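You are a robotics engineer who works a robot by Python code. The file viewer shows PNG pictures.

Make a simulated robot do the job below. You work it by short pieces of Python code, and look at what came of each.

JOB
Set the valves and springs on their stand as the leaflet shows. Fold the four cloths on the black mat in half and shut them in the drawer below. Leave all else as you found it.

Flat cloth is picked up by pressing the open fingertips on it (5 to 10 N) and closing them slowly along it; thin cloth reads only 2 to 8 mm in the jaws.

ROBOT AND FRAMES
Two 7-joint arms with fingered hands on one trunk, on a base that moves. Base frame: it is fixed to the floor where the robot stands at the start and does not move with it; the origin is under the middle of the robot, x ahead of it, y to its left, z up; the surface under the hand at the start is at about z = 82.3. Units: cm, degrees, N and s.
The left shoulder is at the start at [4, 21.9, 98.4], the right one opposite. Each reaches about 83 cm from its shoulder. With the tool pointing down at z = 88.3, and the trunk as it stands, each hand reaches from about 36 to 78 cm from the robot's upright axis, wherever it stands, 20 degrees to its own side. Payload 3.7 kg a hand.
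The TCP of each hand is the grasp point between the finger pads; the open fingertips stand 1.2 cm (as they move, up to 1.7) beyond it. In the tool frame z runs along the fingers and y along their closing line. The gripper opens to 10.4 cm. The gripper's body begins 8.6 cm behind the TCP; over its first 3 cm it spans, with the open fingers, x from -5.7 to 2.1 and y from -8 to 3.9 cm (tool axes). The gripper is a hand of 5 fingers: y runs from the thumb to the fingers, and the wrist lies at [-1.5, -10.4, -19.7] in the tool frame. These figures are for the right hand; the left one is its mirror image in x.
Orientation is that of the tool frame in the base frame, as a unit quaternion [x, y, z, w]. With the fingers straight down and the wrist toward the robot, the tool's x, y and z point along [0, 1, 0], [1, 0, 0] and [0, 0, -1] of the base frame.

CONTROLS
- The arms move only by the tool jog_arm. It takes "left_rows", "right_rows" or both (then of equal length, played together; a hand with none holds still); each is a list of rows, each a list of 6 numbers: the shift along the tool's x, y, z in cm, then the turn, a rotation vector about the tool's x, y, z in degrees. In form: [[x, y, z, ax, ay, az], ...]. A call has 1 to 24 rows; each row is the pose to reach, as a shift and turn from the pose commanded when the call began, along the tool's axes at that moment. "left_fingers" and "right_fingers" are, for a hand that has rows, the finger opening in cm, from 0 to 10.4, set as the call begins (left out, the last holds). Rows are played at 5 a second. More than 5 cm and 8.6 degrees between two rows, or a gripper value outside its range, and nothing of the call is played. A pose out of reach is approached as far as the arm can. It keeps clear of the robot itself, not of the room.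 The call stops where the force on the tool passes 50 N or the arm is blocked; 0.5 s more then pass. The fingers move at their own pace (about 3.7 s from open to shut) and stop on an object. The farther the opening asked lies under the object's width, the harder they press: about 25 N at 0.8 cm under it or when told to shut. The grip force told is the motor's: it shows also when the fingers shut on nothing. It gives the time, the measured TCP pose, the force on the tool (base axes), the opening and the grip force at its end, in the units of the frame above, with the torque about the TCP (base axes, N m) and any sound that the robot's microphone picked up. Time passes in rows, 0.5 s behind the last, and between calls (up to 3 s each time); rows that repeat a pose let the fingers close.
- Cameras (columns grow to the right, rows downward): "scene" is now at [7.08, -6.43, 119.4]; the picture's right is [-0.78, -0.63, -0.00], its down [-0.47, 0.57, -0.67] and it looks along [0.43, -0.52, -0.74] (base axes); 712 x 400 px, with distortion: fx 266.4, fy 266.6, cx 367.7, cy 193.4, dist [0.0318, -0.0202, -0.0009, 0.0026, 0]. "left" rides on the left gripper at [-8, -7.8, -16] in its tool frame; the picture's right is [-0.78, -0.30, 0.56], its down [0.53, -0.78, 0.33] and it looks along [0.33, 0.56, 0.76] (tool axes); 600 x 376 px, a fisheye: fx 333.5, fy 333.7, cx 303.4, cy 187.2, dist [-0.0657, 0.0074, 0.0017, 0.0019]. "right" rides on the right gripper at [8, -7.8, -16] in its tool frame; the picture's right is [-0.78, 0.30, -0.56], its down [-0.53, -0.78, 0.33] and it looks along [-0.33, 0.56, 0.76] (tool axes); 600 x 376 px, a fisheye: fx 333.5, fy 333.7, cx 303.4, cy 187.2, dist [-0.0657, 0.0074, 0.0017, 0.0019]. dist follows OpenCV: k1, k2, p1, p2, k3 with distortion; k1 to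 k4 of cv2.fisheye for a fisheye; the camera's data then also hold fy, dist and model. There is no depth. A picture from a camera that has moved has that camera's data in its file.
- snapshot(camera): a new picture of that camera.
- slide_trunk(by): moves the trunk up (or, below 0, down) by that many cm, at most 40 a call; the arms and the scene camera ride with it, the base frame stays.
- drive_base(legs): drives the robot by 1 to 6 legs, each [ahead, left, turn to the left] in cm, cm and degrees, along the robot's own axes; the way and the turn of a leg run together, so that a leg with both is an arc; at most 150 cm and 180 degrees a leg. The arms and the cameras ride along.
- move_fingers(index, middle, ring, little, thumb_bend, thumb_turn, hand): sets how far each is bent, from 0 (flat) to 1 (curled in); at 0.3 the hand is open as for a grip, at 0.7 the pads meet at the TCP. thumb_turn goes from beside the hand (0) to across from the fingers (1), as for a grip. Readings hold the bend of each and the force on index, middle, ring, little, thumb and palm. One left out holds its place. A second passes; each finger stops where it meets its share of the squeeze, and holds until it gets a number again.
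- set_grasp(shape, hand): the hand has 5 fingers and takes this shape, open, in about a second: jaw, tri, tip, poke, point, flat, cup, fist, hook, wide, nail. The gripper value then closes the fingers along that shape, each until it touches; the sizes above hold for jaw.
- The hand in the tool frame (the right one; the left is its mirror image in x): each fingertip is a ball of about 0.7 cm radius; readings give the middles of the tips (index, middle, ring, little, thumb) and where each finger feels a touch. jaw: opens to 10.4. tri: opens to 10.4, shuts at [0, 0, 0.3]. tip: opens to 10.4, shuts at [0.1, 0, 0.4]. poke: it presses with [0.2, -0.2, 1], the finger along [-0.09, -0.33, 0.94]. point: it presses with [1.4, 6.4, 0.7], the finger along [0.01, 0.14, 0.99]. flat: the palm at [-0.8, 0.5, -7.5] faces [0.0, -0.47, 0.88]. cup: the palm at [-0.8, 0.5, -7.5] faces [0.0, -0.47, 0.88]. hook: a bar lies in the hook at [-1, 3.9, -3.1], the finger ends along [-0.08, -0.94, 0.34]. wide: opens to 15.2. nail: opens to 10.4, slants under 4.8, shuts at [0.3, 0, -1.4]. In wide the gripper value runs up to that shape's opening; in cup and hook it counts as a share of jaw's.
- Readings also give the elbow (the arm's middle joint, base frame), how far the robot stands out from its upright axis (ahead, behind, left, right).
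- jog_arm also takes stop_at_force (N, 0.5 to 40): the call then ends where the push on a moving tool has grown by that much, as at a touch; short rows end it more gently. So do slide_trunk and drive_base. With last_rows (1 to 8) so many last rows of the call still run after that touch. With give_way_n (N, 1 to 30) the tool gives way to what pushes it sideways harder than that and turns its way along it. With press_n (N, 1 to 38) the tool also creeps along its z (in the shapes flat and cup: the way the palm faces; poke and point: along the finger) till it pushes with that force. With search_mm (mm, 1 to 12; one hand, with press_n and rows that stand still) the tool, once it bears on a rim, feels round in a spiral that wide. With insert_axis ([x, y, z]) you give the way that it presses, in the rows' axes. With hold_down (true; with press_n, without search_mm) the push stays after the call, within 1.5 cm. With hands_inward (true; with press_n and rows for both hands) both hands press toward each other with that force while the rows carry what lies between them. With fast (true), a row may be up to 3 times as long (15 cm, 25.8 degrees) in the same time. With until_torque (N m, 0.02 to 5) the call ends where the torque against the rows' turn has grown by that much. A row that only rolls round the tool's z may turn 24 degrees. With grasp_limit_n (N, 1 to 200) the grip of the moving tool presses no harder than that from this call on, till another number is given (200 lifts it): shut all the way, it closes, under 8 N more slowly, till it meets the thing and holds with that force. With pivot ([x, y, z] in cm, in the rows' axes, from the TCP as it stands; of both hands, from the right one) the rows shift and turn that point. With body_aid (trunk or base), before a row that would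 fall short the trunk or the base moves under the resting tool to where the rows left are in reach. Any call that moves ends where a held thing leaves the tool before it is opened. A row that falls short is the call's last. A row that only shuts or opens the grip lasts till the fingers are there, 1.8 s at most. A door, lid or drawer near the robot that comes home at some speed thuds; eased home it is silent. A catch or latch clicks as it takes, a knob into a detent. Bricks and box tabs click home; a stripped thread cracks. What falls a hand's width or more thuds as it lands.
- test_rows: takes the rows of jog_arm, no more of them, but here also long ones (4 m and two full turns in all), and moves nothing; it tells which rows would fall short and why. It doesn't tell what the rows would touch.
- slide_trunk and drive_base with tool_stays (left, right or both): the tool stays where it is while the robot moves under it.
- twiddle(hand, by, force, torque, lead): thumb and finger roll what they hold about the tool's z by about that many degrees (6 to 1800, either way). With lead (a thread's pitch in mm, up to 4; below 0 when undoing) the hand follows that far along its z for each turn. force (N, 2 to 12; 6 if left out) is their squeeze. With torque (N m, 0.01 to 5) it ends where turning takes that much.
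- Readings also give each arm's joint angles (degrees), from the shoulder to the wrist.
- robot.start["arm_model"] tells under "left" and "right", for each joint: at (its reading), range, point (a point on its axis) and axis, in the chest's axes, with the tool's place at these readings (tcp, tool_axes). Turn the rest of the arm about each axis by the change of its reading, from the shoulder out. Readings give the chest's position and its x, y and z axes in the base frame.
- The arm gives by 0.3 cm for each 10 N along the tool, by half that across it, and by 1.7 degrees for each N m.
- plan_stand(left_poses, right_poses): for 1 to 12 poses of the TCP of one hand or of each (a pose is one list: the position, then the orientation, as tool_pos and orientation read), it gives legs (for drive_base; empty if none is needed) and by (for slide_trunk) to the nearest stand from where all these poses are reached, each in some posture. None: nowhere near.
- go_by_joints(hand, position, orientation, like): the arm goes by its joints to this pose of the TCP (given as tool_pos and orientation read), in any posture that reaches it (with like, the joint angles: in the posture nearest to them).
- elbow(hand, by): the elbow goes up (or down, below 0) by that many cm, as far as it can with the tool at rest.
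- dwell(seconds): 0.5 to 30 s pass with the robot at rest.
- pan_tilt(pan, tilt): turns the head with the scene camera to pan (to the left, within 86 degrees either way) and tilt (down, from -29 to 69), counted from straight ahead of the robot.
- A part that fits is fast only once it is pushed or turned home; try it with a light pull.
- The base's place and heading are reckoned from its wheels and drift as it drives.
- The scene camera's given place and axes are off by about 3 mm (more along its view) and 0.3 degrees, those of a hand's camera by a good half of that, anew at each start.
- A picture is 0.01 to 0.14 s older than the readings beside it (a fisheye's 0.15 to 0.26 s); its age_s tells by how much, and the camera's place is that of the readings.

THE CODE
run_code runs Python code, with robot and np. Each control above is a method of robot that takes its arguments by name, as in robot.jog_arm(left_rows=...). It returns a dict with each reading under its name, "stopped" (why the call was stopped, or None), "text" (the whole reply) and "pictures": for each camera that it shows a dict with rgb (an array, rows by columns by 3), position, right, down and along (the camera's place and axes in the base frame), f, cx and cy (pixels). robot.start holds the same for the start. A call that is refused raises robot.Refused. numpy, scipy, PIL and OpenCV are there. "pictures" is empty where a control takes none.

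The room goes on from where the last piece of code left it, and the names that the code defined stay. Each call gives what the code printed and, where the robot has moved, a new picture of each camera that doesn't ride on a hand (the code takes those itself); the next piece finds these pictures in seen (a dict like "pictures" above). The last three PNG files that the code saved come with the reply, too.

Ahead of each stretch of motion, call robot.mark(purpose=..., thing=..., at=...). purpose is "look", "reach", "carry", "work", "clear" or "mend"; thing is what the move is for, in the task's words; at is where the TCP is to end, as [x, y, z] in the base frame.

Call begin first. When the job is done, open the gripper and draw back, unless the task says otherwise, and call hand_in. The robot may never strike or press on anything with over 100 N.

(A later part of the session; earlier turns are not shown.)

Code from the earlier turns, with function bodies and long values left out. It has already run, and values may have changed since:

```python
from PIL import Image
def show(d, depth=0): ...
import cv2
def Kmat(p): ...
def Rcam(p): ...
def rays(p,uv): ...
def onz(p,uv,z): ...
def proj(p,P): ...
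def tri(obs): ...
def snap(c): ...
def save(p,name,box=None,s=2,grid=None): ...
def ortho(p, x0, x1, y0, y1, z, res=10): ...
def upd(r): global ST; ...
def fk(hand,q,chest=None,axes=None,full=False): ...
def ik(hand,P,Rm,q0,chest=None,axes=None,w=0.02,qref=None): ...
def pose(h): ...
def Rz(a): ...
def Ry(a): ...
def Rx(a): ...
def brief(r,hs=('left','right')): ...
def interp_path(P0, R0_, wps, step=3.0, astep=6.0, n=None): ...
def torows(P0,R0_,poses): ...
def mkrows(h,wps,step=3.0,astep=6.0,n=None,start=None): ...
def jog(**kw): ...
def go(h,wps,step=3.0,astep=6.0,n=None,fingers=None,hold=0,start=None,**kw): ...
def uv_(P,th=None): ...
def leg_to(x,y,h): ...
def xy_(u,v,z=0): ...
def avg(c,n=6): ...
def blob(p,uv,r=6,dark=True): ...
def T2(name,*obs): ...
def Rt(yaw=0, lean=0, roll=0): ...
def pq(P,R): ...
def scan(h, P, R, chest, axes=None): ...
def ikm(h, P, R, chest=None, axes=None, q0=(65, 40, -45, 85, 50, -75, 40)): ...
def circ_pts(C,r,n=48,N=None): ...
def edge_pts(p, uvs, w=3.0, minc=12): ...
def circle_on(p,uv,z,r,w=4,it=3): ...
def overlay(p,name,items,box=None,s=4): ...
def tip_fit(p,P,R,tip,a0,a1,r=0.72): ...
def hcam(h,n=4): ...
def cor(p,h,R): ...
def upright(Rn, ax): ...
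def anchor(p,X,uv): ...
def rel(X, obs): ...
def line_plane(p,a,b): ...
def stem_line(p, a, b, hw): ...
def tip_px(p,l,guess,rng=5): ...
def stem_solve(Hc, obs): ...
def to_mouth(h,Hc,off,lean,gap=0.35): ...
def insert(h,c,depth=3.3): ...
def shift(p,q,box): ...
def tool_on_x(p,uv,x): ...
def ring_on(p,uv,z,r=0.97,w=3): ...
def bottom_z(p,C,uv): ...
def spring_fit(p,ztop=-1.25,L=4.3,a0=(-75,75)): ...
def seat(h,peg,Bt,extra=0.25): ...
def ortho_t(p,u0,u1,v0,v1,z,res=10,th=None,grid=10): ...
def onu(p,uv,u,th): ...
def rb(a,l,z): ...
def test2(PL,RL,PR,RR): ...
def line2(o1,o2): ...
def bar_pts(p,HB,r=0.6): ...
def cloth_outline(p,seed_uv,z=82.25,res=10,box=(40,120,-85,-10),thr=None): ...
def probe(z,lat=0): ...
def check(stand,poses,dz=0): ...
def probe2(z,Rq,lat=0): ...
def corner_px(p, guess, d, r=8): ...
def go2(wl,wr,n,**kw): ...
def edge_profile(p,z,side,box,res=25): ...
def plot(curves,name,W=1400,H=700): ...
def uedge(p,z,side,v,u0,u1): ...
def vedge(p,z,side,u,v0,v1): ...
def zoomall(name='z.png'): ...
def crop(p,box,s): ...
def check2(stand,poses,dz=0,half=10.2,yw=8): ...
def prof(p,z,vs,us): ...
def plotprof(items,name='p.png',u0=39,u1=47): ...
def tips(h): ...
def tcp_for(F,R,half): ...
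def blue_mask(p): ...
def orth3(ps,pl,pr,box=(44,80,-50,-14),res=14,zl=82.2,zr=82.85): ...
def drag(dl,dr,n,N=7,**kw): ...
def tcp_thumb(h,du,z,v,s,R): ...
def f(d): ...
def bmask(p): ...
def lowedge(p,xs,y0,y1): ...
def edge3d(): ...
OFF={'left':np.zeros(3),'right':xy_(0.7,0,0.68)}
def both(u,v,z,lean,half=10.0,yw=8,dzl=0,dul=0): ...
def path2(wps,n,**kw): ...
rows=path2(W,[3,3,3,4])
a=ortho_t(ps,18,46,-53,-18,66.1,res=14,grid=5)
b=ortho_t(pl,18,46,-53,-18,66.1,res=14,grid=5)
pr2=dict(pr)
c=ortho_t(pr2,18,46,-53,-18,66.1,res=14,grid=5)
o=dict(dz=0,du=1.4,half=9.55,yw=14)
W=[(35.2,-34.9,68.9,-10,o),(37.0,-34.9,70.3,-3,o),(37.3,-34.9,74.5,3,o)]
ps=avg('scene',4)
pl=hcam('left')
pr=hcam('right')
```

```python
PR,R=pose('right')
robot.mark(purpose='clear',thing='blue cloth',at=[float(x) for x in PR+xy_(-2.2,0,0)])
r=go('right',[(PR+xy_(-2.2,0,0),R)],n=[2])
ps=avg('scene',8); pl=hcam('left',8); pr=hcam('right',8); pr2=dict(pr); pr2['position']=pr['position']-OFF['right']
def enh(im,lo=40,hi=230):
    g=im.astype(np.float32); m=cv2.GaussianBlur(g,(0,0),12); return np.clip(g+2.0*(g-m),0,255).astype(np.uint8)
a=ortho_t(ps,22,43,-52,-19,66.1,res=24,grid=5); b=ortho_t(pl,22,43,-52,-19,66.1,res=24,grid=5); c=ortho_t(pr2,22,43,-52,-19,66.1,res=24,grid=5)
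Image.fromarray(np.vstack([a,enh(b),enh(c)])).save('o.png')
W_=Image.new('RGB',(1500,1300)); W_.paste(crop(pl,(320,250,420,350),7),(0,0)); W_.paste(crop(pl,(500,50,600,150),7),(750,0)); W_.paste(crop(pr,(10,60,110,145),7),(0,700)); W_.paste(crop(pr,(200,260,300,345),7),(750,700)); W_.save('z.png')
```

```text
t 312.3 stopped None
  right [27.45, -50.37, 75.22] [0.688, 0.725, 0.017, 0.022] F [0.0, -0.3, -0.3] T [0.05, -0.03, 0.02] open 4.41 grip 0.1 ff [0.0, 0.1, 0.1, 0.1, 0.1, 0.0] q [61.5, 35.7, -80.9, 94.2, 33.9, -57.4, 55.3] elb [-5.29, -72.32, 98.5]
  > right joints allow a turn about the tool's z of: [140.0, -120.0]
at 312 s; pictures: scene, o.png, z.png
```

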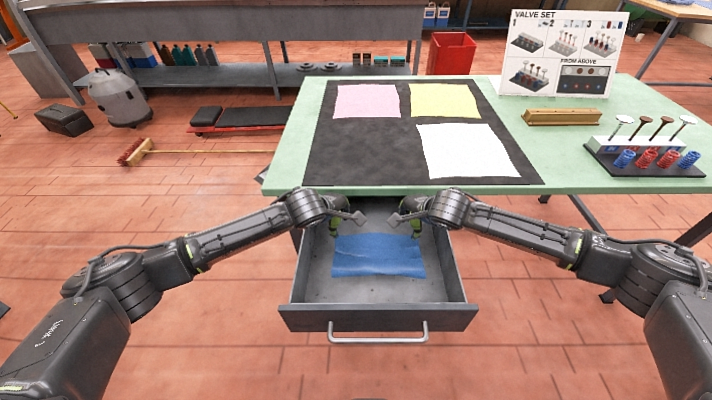

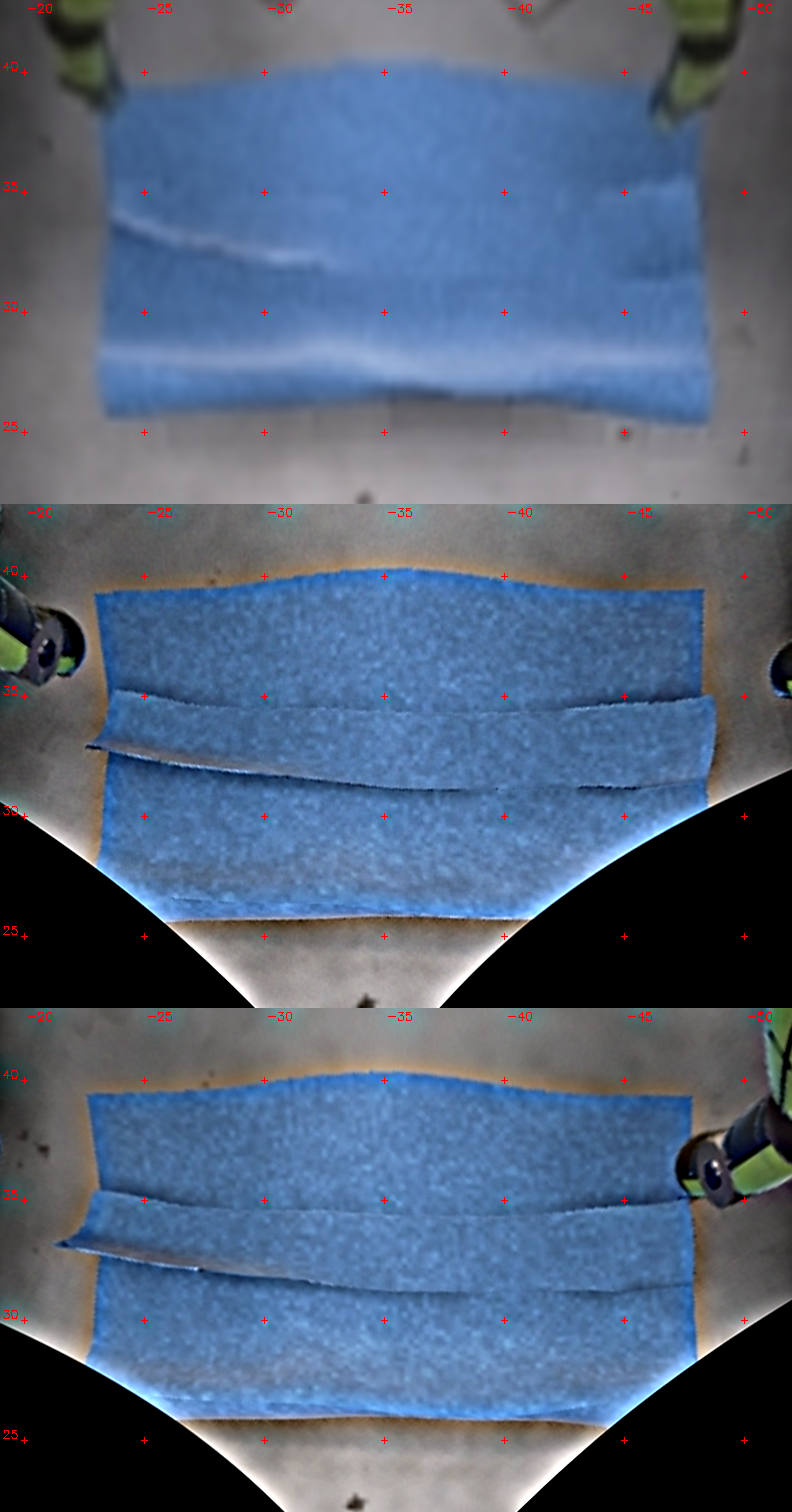

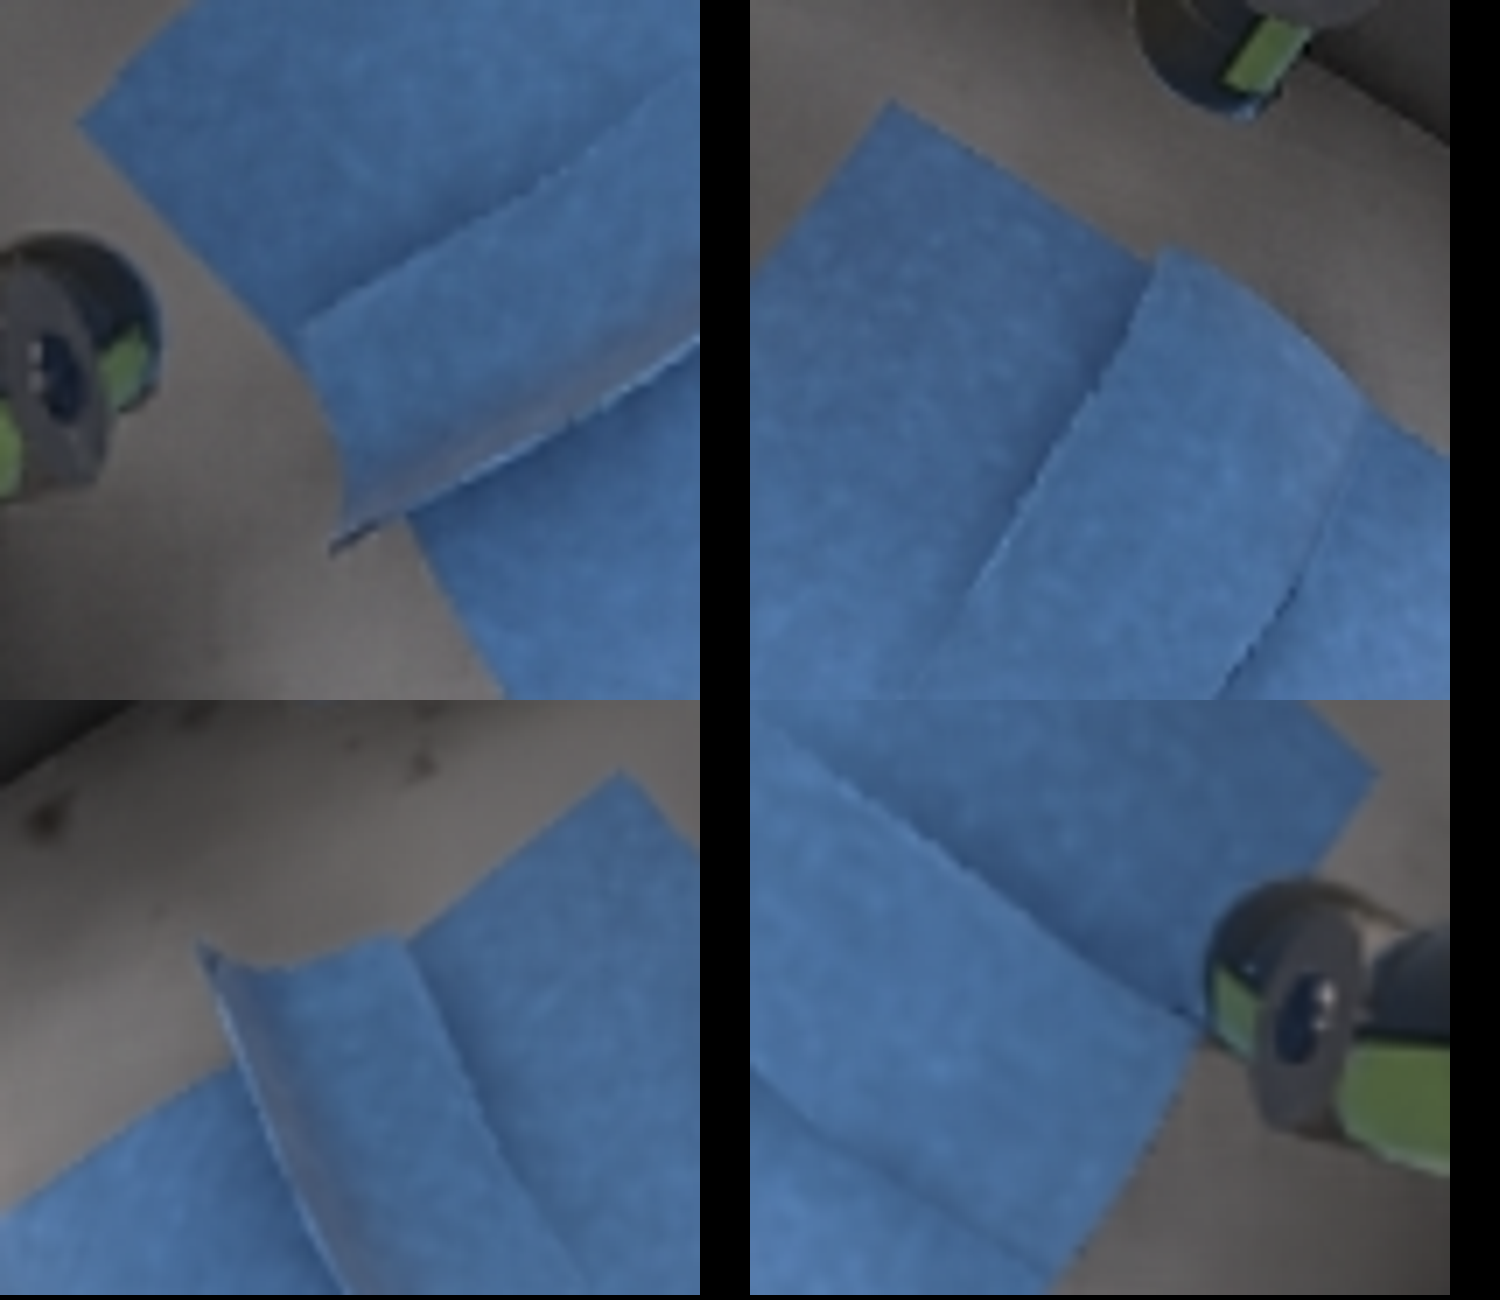

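```python
for nm,a,b in[('corner',(367.3,328.7),(38.5,194.3)),('creaseL',(363.5,296.3),(66.5,193.3)),('FL',(331,267.5),(98.7,170.3)),('FR',(520.3,64.2),(289.7,271))]:
    X,e=tri([(pl,np.array(a,float)),(pr2,np.array(b,float))]); print(nm,np.round(uv_(X),2),e)
save(pr,'r.png',box=(0,60,200,260),s=5,grid=10); save(pl,'l.png',box=(320,180,520,376),s=5,grid=10)
```

```text
corner [ 27.29 -31.88  82.47] [array([134.1, -65. ]), array([ -33., -111.])]
creaseL [ 27.2  -33.19  85.17] [array([ 188.8, -120.1]), array([ -56. , -153.3])]
FL [ 24.22 -35.98  93.71] [array([ 1512.9, -2617.6]), array([   13.3, -5170.1])]
FR [ 38.66 -47.42  67.28] [array([0.5, 0.5]), array([ 0.5, -0.5])]
at 312 s; pictures: r.png, l.png
```

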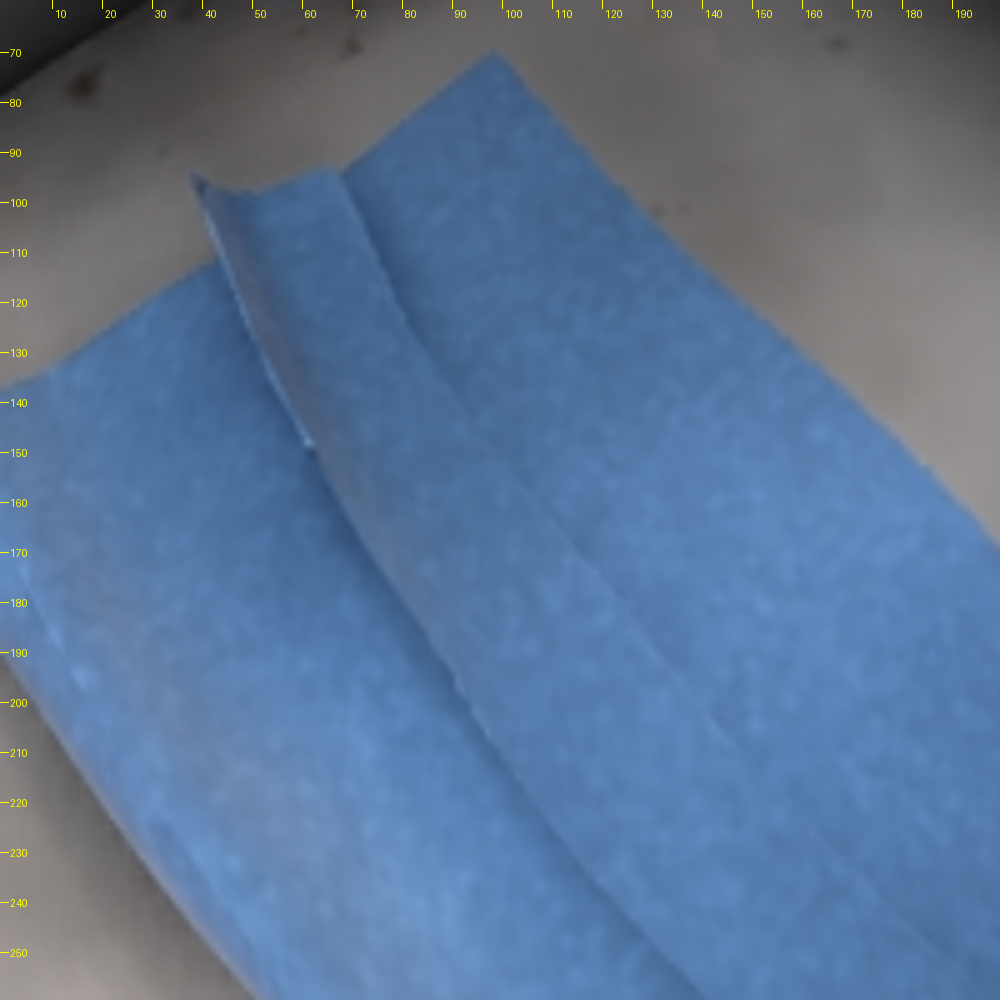

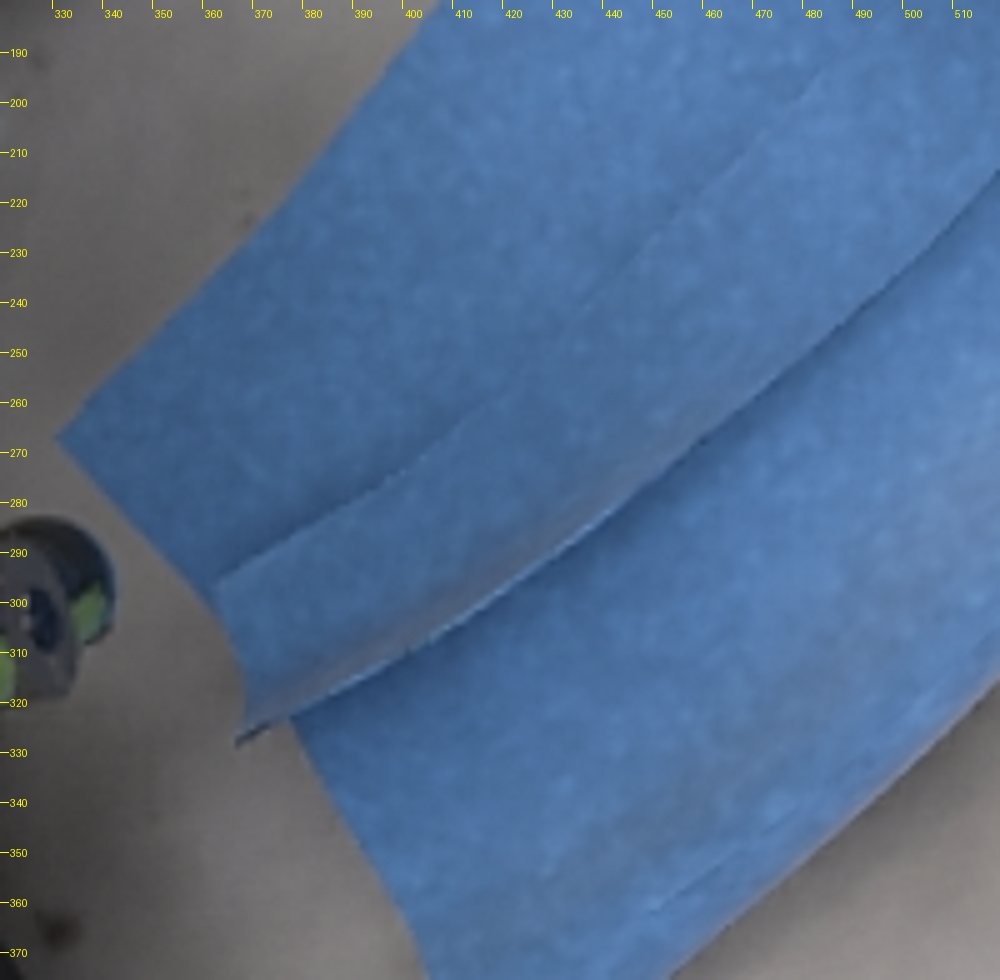

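```python
for nm,a,b in[('corner',(366.7,328.3),(37.7,94)),('creaseL',(362.7,295.7),(66,93)),('FL',(330.3,266.7),(98,69.5)),('FR',(520.3,64.2),(289.7,270))]:
    X,e=tri([(pl,np.array(a,float)),(pr2,np.array(b,float))]); print(nm,np.round(uv_(X),2),e)
print(uv_(pl['position']),uv_(pr2['position']))
for z in(66.1,66.6,67.1,67.6): print(z,np.round(uv_(onz(pl,np.array([[366.7,328.3]]),z)[0]),2),np.round(uv_(onz(pr2,np.array([[37.7,94.]]),z)[0]),2),np.round(uv_(onz(ps,proj(ps,xy_(34.0,-23.6,66.1)),z)[0]),2))
```

```text
corner [ 31.92 -23.92  69.85] [array([-0.4, -0.6]), array([-0.5,  0.4])]
creaseL [ 34.34 -24.62  68.68] [array([-0. , -0.1]), array([-0. ,  0.1])]
FL [ 38.74 -23.31  67.17] [array([-0.1, -0.2]), array([-0.1,  0.1])]
FR [ 38.57 -47.28  67.5 ] [array([0.3, 0.3]), array([ 0.3, -0.3])]
[ 26.24 -31.19  90.09] [ 25.56 -38.34  90.02]
66.1 [ 32.91 -22.57  66.1 ] [ 33.15 -21.24  66.1 ] [ 34.   -23.59  66.1 ]
66.6 [ 32.77 -22.75  66.6 ] [ 33.   -21.59  66.6 ] [ 33.67 -23.67  66.6 ]
67.1 [ 32.63 -22.93  67.1 ] [ 32.84 -21.95  67.1 ] [ 33.35 -23.74  67.1 ]
67.6 [ 32.49 -23.11  67.6 ] [ 32.68 -22.31  67.6 ] [ 33.02 -23.81  67.6 ]
at 312 s; pictures: none, as the robot has not moved
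```

```python
RLm=Rt(-8,10); TT=np.array([0,-2.95,0.28])
def th_l(u,v,z,R=RLm): return (xy_(u,v,z)-R@TT,R)
robot.mark(purpose='mend',thing='blue cloth',at=[float(x) for x in th_l(36.0,-26.2,68.3)[0]])
r=go('left',[th_l(30.2,-25.1,70.0),th_l(30.4,-25.1,67.5),th_l(32.5,-25.3,67.6),th_l(34.5,-25.8,68.4),th_l(36.0,-26.2,68.3)],n=[3,3,3,3,3])
print(tips('left'))
ps=avg('scene',4); pl=hcam('left'); pr=hcam('right')
save(pl,'l.png'); save(pr,'r.png')
```

```text
t 315.8 stopped None
  left [33.19, -33.43, 69.07] [0.81, 0.58, 0.052, 0.072] F [0.1, 0.1, -0.1] T [-0.02, 0.02, 0.0] open 4.5 grip 0.0 ff [0.0, 0.0, 0.0, 0.0, 0.0, 0.0] q [49.1, 23.4, -74.4, 81.6, 11.7, -54.4, 64.1] elb [7.4, -1.8, 91.89]
  > left joints allow a turn about the tool's z of: [40.0, -100.0]
(array([ 41.9 , -26.93,  69.19]), array([ 35.99, -26.2 ,  68.19]))
at 316 s; pictures: scene, l.png, r.png
```

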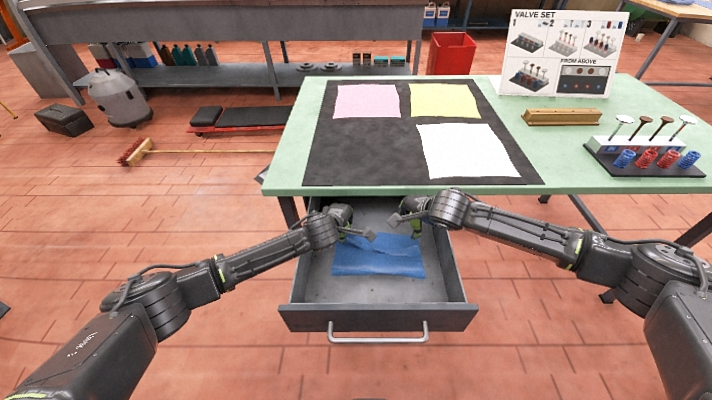

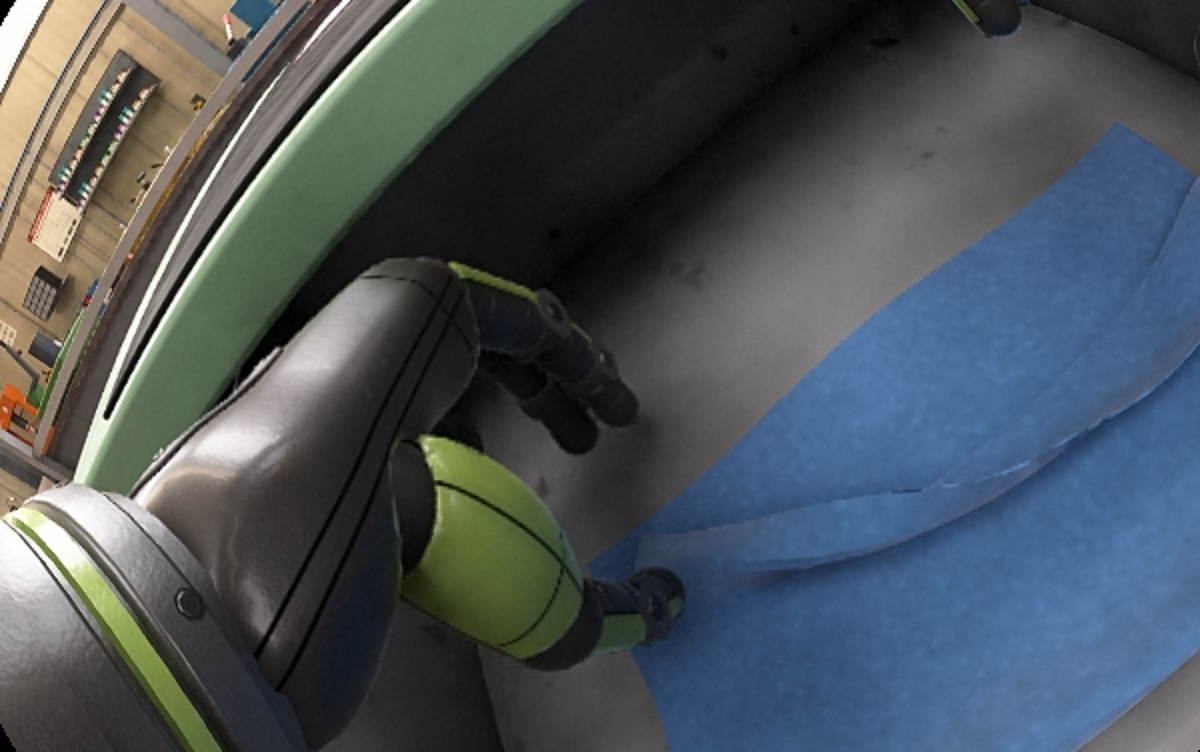

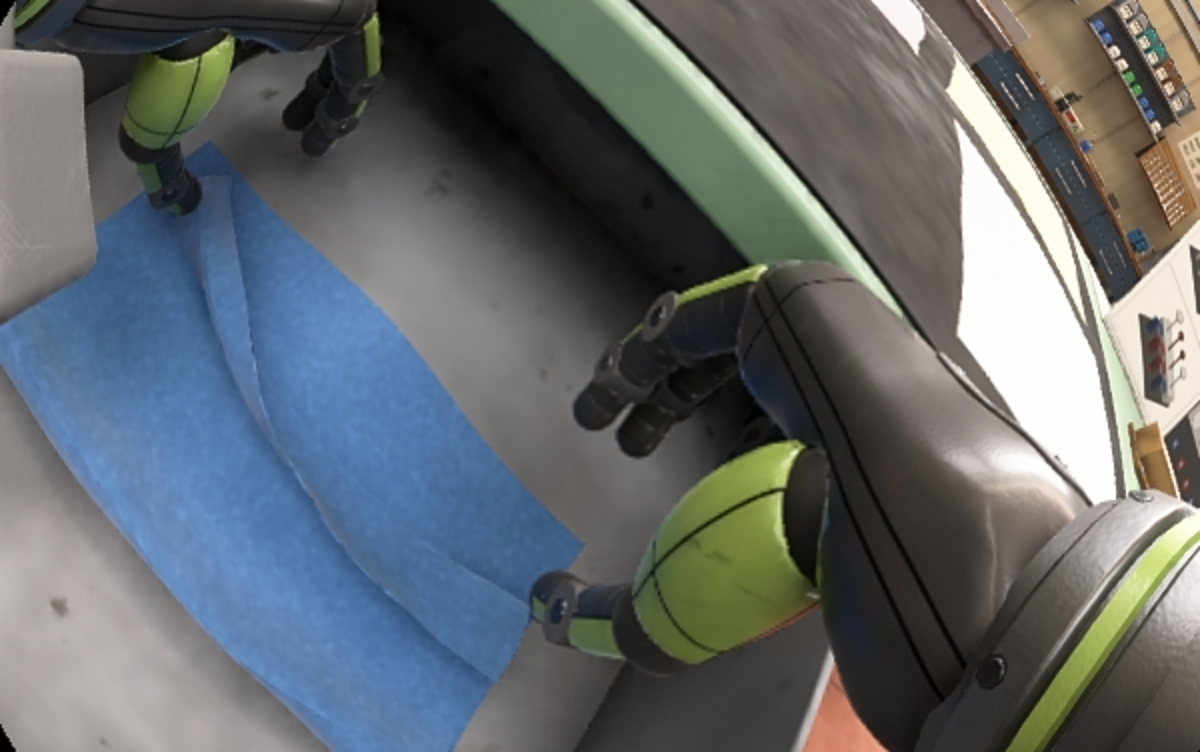

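```python
PR,R=pose('right')
robot.mark(purpose='clear',thing='blue cloth',at=[float(x) for x in xy_(36,-64,94)])
r=go('right',[(PR+xy_(-1.5,0,5),R),(xy_(34.5,-48,88),Rt(8,10)),(xy_(36,-64,94),Rt(8,25))],n=[2,3,5])
robot.mark(purpose='mend',thing='blue cloth',at=[float(x) for x in th_l(35.6,-46.5,67.7)[0]])
wp=[th_l(35.5,-28.5,67.7),th_l(35.3,-37,67.7)]
r=go('left',wp,n=[3,8])
print(tips('left'))
pl=hcam('left'); save(pl,'l.png'); ps=avg('scene',4); save(ps,'s.png',box=(290,180,470,310),s=6)
```

```text
t 318.3 stopped None
  right [23.25, -69.86, 93.97] [0.706, 0.674, 0.152, 0.156] F [-0.7, -0.5, -0.9] T [0.08, -0.17, 0.05] open 4.41 grip 0.1 ff [0.0, 0.1, 0.0, 0.0, 0.0, 0.0] q [65.6, 74.3, -68.6, 114.6, 39.7, -41.0, 51.4] elb [-21.5, -82.51, 107.4]
  > right joints allow a turn about the tool's z of: [130.0, -20.0]
t 321.5 stopped None
  left [30.43, -43.8, 68.47] [0.81, 0.579, 0.054, 0.072] F [0.0, 0.2, 0.0] T [-0.02, 0.0, -0.01] open 4.5 grip 0.0 ff [0.0, 0.0, 0.0, 0.0, 0.1, 0.0] q [50.0, 7.1, -76.9, 70.3, 6.7, -58.6, 68.5] elb [7.3, -10.78, 91.1]
  > left joints allow a turn about the tool's z of: [50.0, -60.0]
(array([ 41.15, -37.64,  68.6 ]), array([ 35.25, -36.89,  67.58]))
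at 322 s; pictures: scene, l.png, s.png
```

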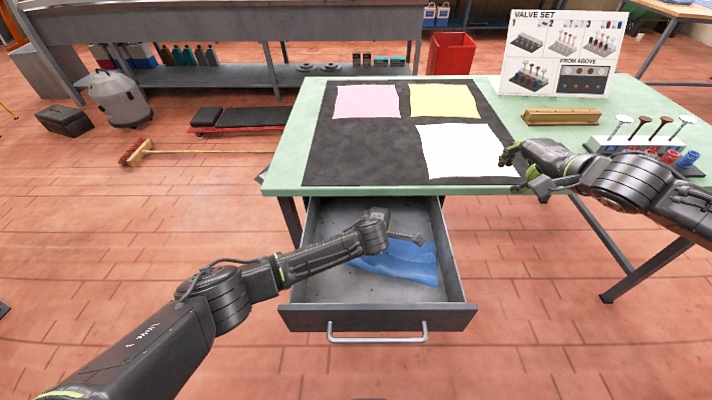

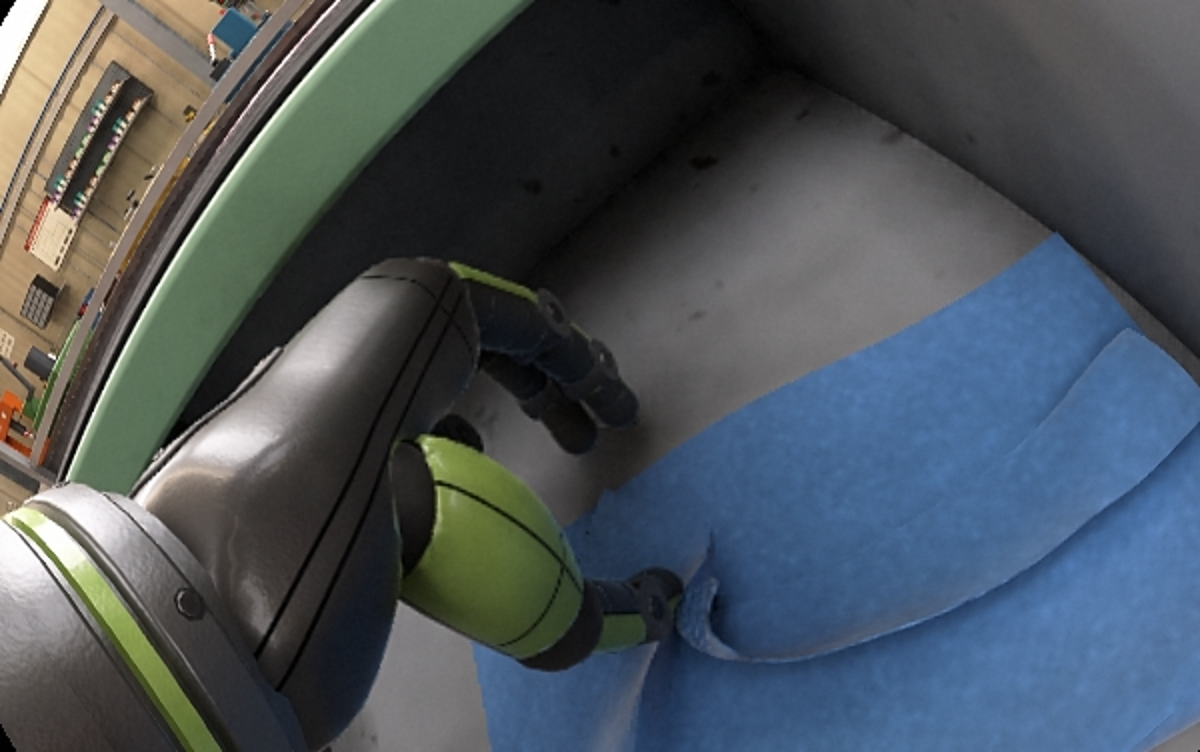

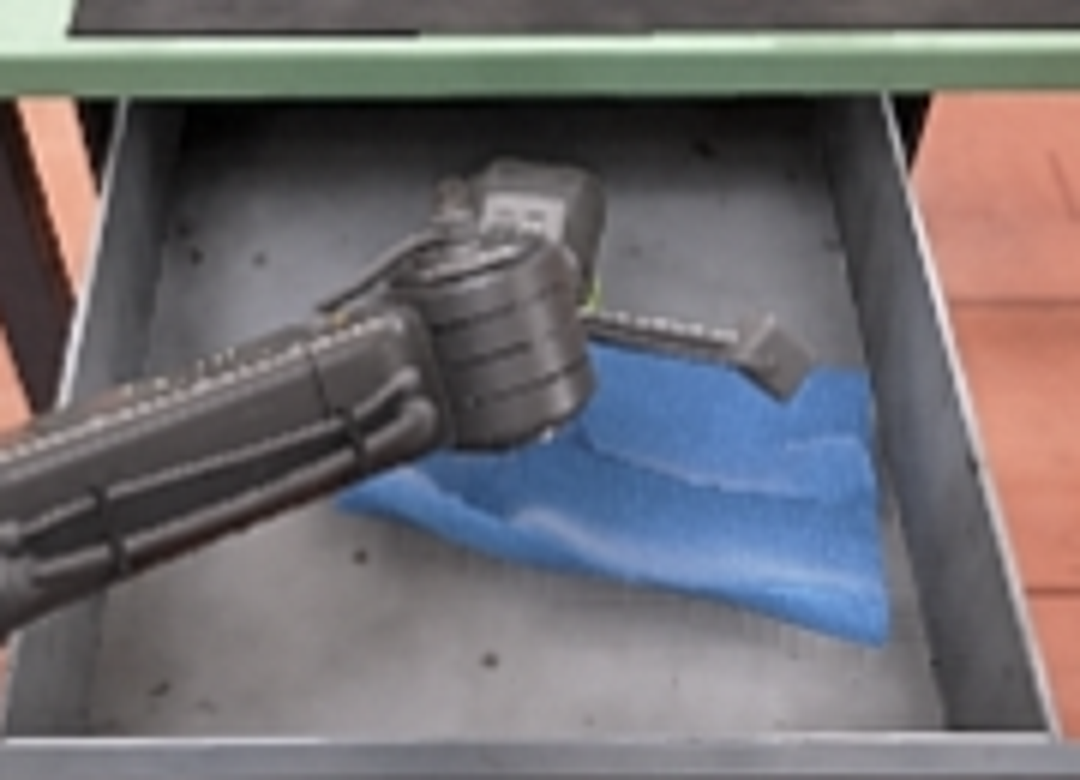

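```python
robot.mark(purpose='mend',thing='blue cloth',at=[float(x) for x in th_l(30.5,-27,77)[0]])
r=go('left',[th_l(34.5,-34.5,68.6),th_l(32.5,-31,72.5),th_l(29.5,-27,77)],n=[3,2,3])
pl=hcam('left',6); ps=avg('scene',6)
a=ortho_t(ps,20,45,-55,-20,66.1,res=22,grid=5); b=ortho_t(pl,20,45,-55,-20,66.1,res=22,grid=5)
Image.fromarray(np.hstack([a,enh(b)])).save('o.png'); save(pl,'l.png',grid=20)
```

```text
t 323.6 stopped None
  left [26.52, -33.04, 77.84] [0.81, 0.58, 0.05, 0.068] F [0.3, 0.2, -0.1] T [-0.03, 0.04, -0.01] open 4.5 grip 0.0 ff [0.0, 0.1, 0.0, 0.0, 0.1, 0.1] q [51.3, 29.7, -72.1, 106.8, 15.5, -74.4, 65.7] elb [7.6, 1.5, 93.7]
  > left joints allow a turn about the tool's z of: [210.0, -120.0]
at 324 s; pictures: scene, o.png, l.png
```

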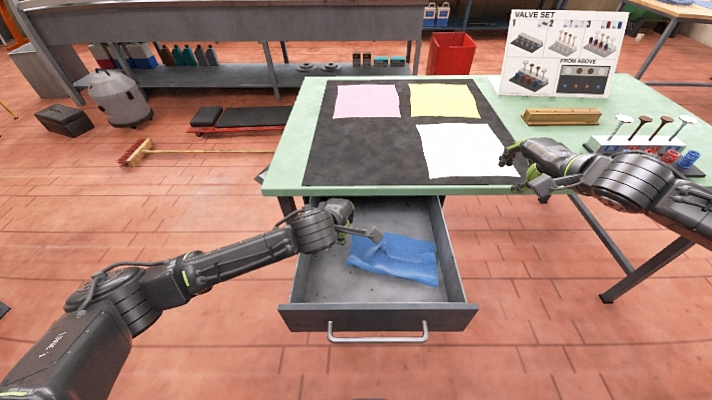

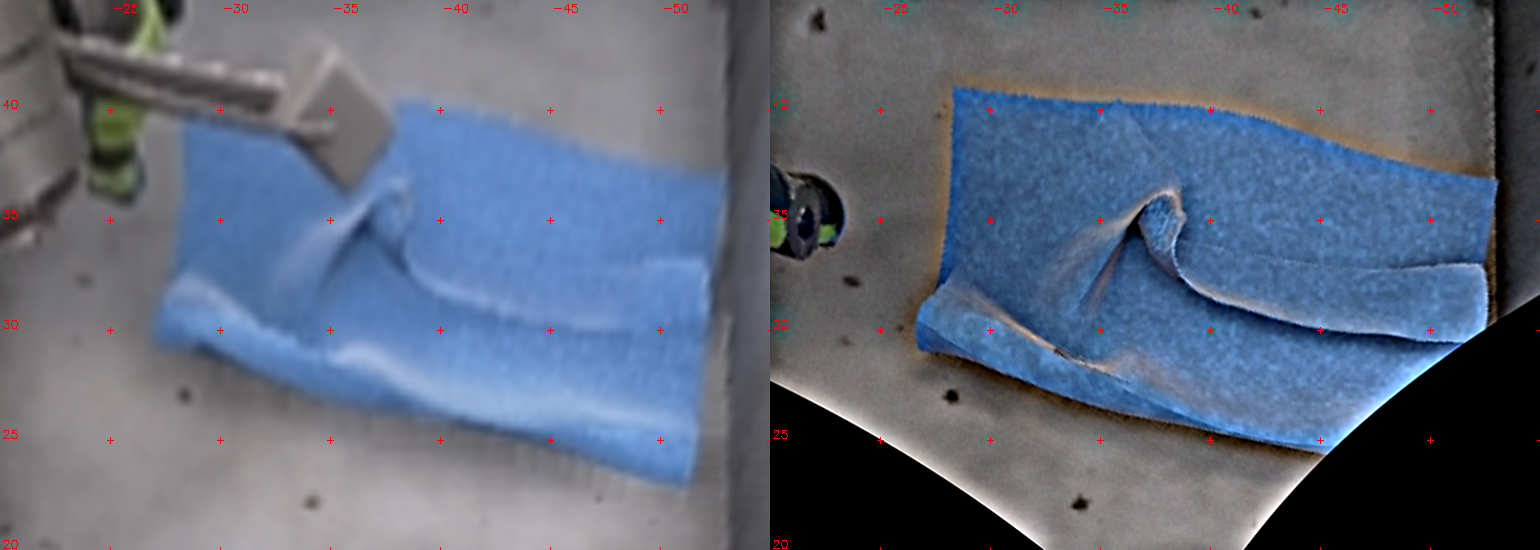

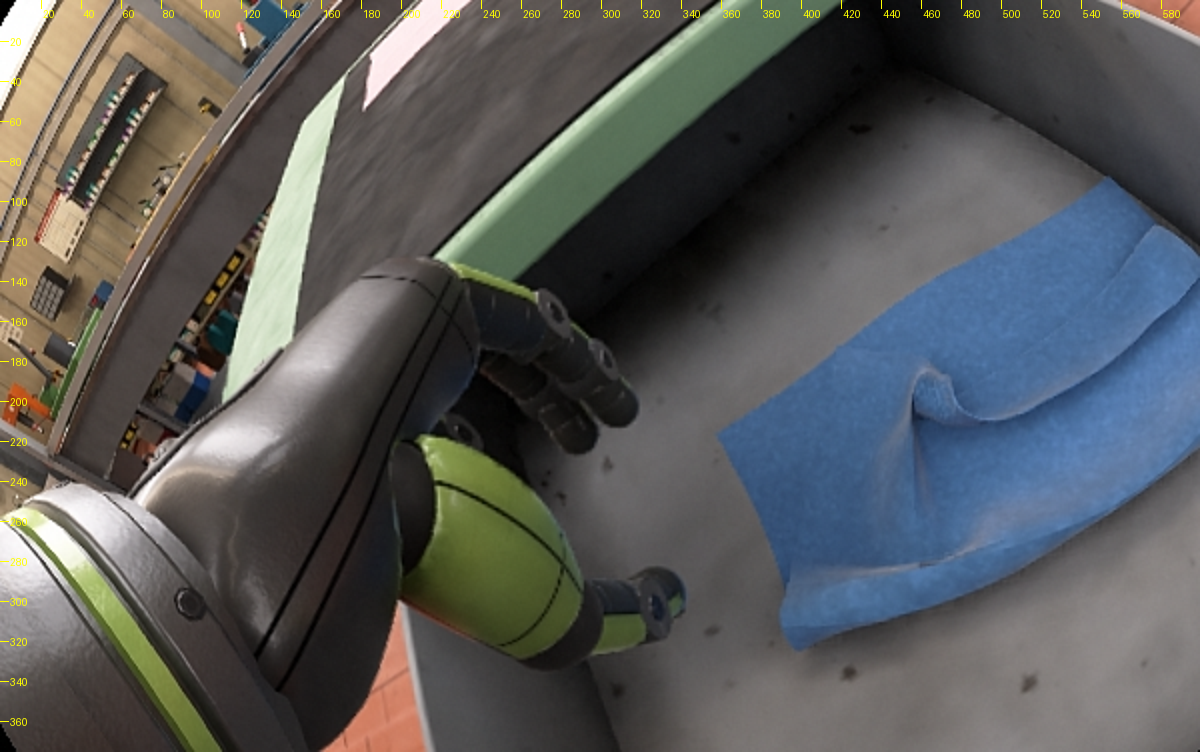

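```python
ps=avg('scene',12); pl=hcam('left',8)
save(pl,'l.png',box=(420,90,600,260),s=6,grid=10); 
im=enh(cv2.resize(ps['rgb'][220:295,340:445],None,fx=11,fy=11,interpolation=cv2.INTER_CUBIC)); save(ps,'s.png',box=(340,220,445,295),s=11,grid=5)
print(uv_(pl['position']),uv_(ps['position']))
for q in[(470,187),(480,203),(490,210),(510,206),(530,194),(550,181),(570,164),(590,146)]:
    print(q,[(z,np.round(uv_(onz(pl,np.array([q],float),z)[0])[:2],1).tolist(),np.round(proj(ps,onz(pl,np.array([q],float),z)[0])[0],1).tolist()) for z in(66.1,67.1,68.1,69.1)])
```

```text
[ 20.95 -34.11  92.32] [ -9.02 -33.28 132.34]
(470, 187) [(66.1, [35.5, -38.6], [386.2, 245.7]), (67.1, [34.9, -38.5], [385.9, 245.3]), (68.1, [34.4, -38.3], [385.5, 245.0]), (69.1, [33.8, -38.1], [385.2, 244.6])]
(480, 203) [(66.1, [33.6, -38.4], [385.6, 251.2]), (67.1, [33.1, -38.2], [385.2, 250.7]), (68.1, [32.6, -38.0], [384.9, 250.2]), (69.1, [32.1, -37.9], [384.5, 249.7])]
(490, 210) [(66.1, [32.4, -38.6], [386.7, 254.7]), (67.1, [32.0, -38.5], [386.4, 254.2]), (68.1, [31.5, -38.3], [386.0, 253.6]), (69.1, [31.1, -38.1], [385.6, 252.9])]
(510, 206) [(66.1, [31.4, -40.2], [392.5, 257.9]), (67.1, [31.0, -40.0], [392.0, 257.2]), (68.1, [30.6, -39.7], [391.5, 256.5]), (69.1, [30.2, -39.5], [390.9, 255.8])]
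(530, 194) [(66.1, [30.9, -42.3], [400.1, 259.5]), (67.1, [30.5, -42.0], [399.4, 258.8]), (68.1, [30.1, -41.7], [398.6, 258.0]), (69.1, [29.8, -41.4], [397.9, 257.3])]
(550, 181) [(66.1, [30.4, -44.5], [408.2, 261.1]), (67.1, [30.0, -44.1], [407.3, 260.4]), (68.1, [29.7, -43.7], [406.4, 259.6]), (69.1, [29.3, -43.3], [405.4, 258.8])]
(570, 164) [(66.1, [30.1, -47.2], [417.9, 262.2]), (67.1, [29.7, -46.7], [416.8, 261.4]), (68.1, [29.4, -46.2], [415.5, 260.6]), (69.1, [29.0, -45.7], [414.3, 259.8])]
(590, 146) [(66.1, [29.7, -50.1], [428.8, 263.5]), (67.1, [29.3, -49.5], [427.3, 262.6]), (68.1, [29.0, -48.9], [425.8, 261.8]), (69.1, [28.7, -48.3], [424.3, 260.9])]
at 324 s; pictures: l.png, s.png
```

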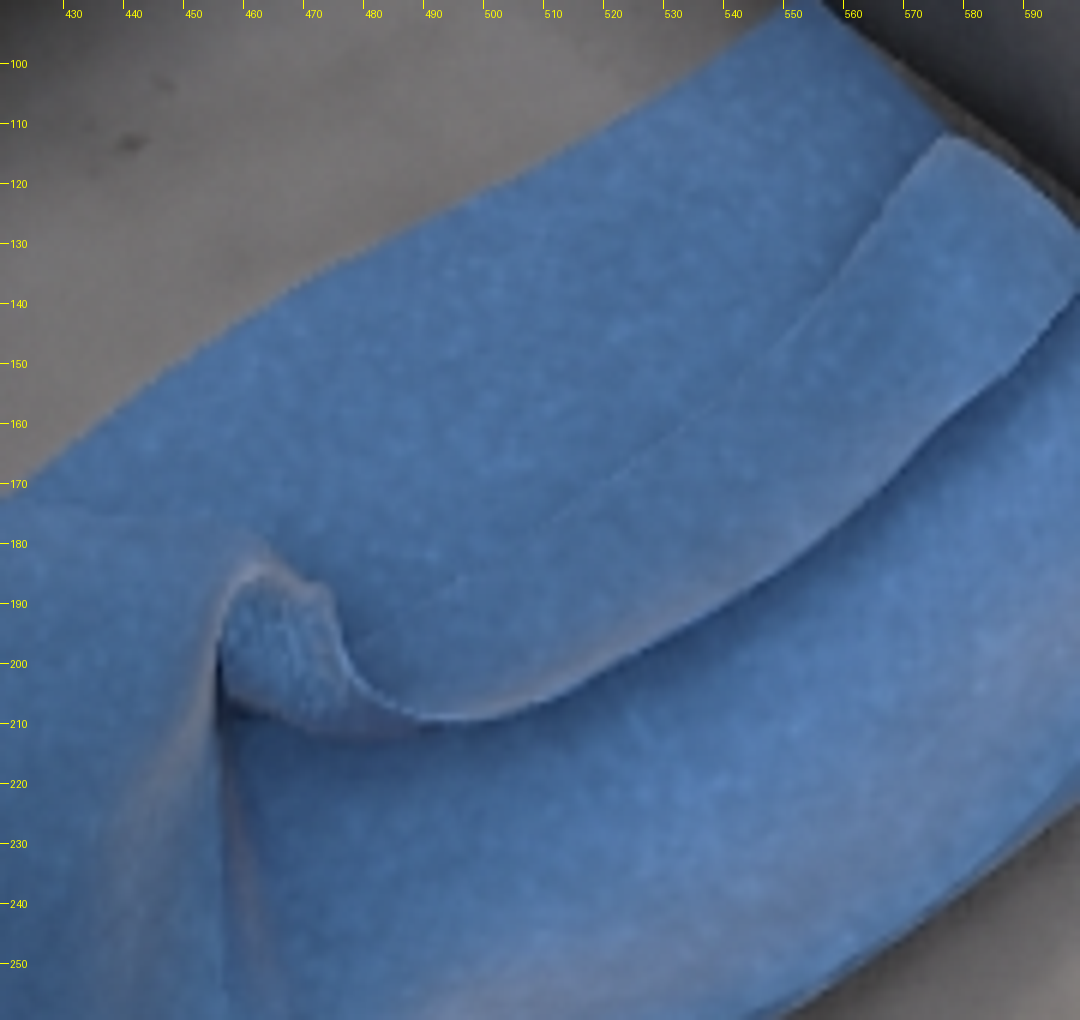

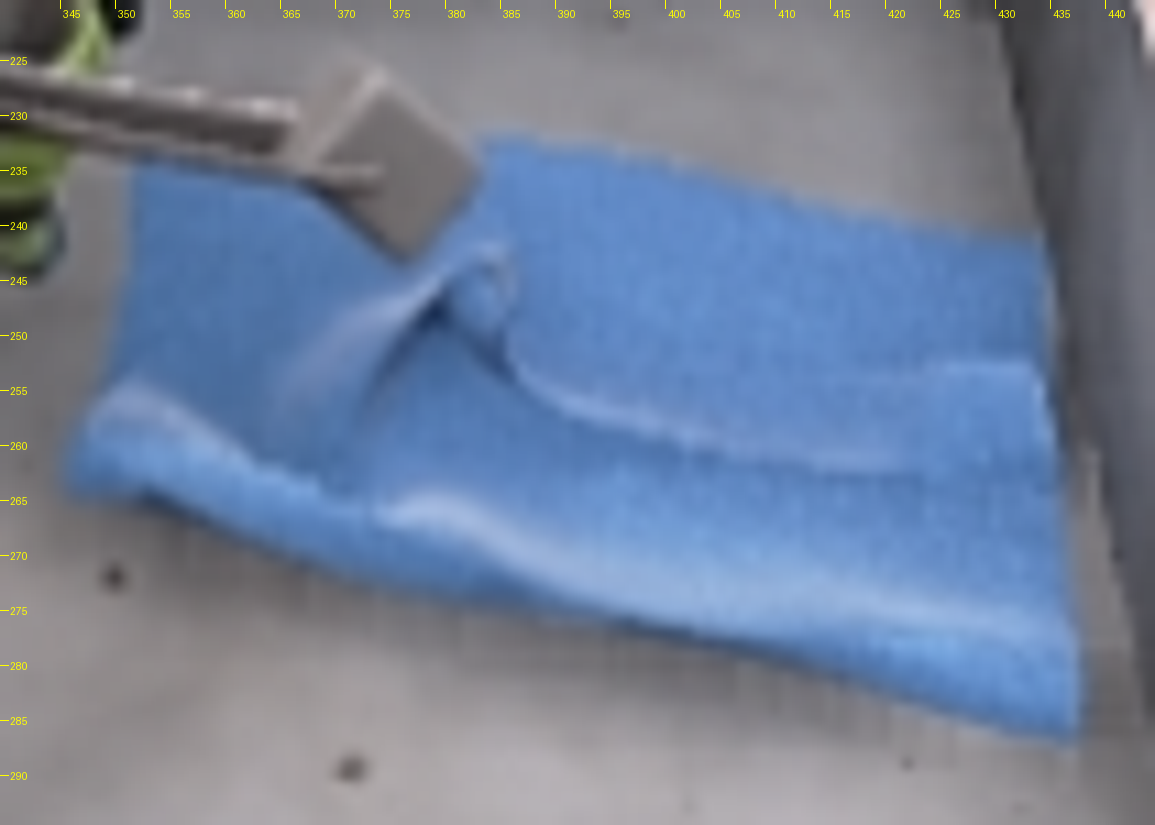

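```python
RLk=Rt(-11,5)
G=xy_(30.75,-40.6,67.6)
robot.mark(purpose='mend',thing='blue cloth',at=[float(x) for x in G])
r=go('left',[(G+xy_(-0.3,2.5,6),RLk),(G+xy_(-0.2,0,2.2),RLk)],n=[4,2],fingers=2.7)
print(tips('left'))
r=go('left',[(G+xy_(0,0,-0.25),RLk)],n=[6],stop_at_force=1.5)
print(tips('left'),uv_(pose('left')[0]))
pl=hcam('left'); save(pl,'l.png')
```

```text
t 325.3 stopped None
  left [22.29, -45.63, 69.79] [0.829, 0.557, 0.022, 0.036] F [0.2, 0.3, 0.0] T [-0.03, 0.03, -0.01] open 2.82 grip 0.1 ff [0.1, 0.0, 0.0, 0.1, 0.0, 0.0] q [48.3, 7.4, -78.6, 84.0, 10.4, -70.7, 68.0] elb [6.7, -10.49, 90.21]
  > left joints allow a turn about the tool's z of: [120.0, -60.0]
(array([ 32.59, -40.97,  69.62]), array([ 28.48, -40.19,  69.28]))
t 327.2 stopped stopped in row 6 (left hand): the force on the tool changed by as much as was asked; the commanded pose now lies on the row's line, as far along as the tool got
  left [22.48, -45.79, 67.88] [0.827, 0.561, 0.025, 0.038] F [-0.1, 0.4, 2.0] T [-0.01, 0.06, -0.02] open 2.64 grip 0.2 ff [0.0, 0.1, 0.1, 0.0, 0.0, 0.0] q [46.7, 6.3, -79.1, 80.4, 8.0, -67.9, 69.0] elb [5.99, -11.01, 89.51]
  > left joints allow a turn about the tool's z of: [60.0, -50.0]
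  > stopped in row 6 (left hand): the force on the tool changed by as much as was asked; the commanded pose now lies on the row's line, as far along as the tool got
(array([ 32.81, -41.07,  67.73]), array([ 28.7 , -40.33,  67.36])) [ 30.73 -40.71  67.88]
at 327 s; pictures: scene, l.png
```

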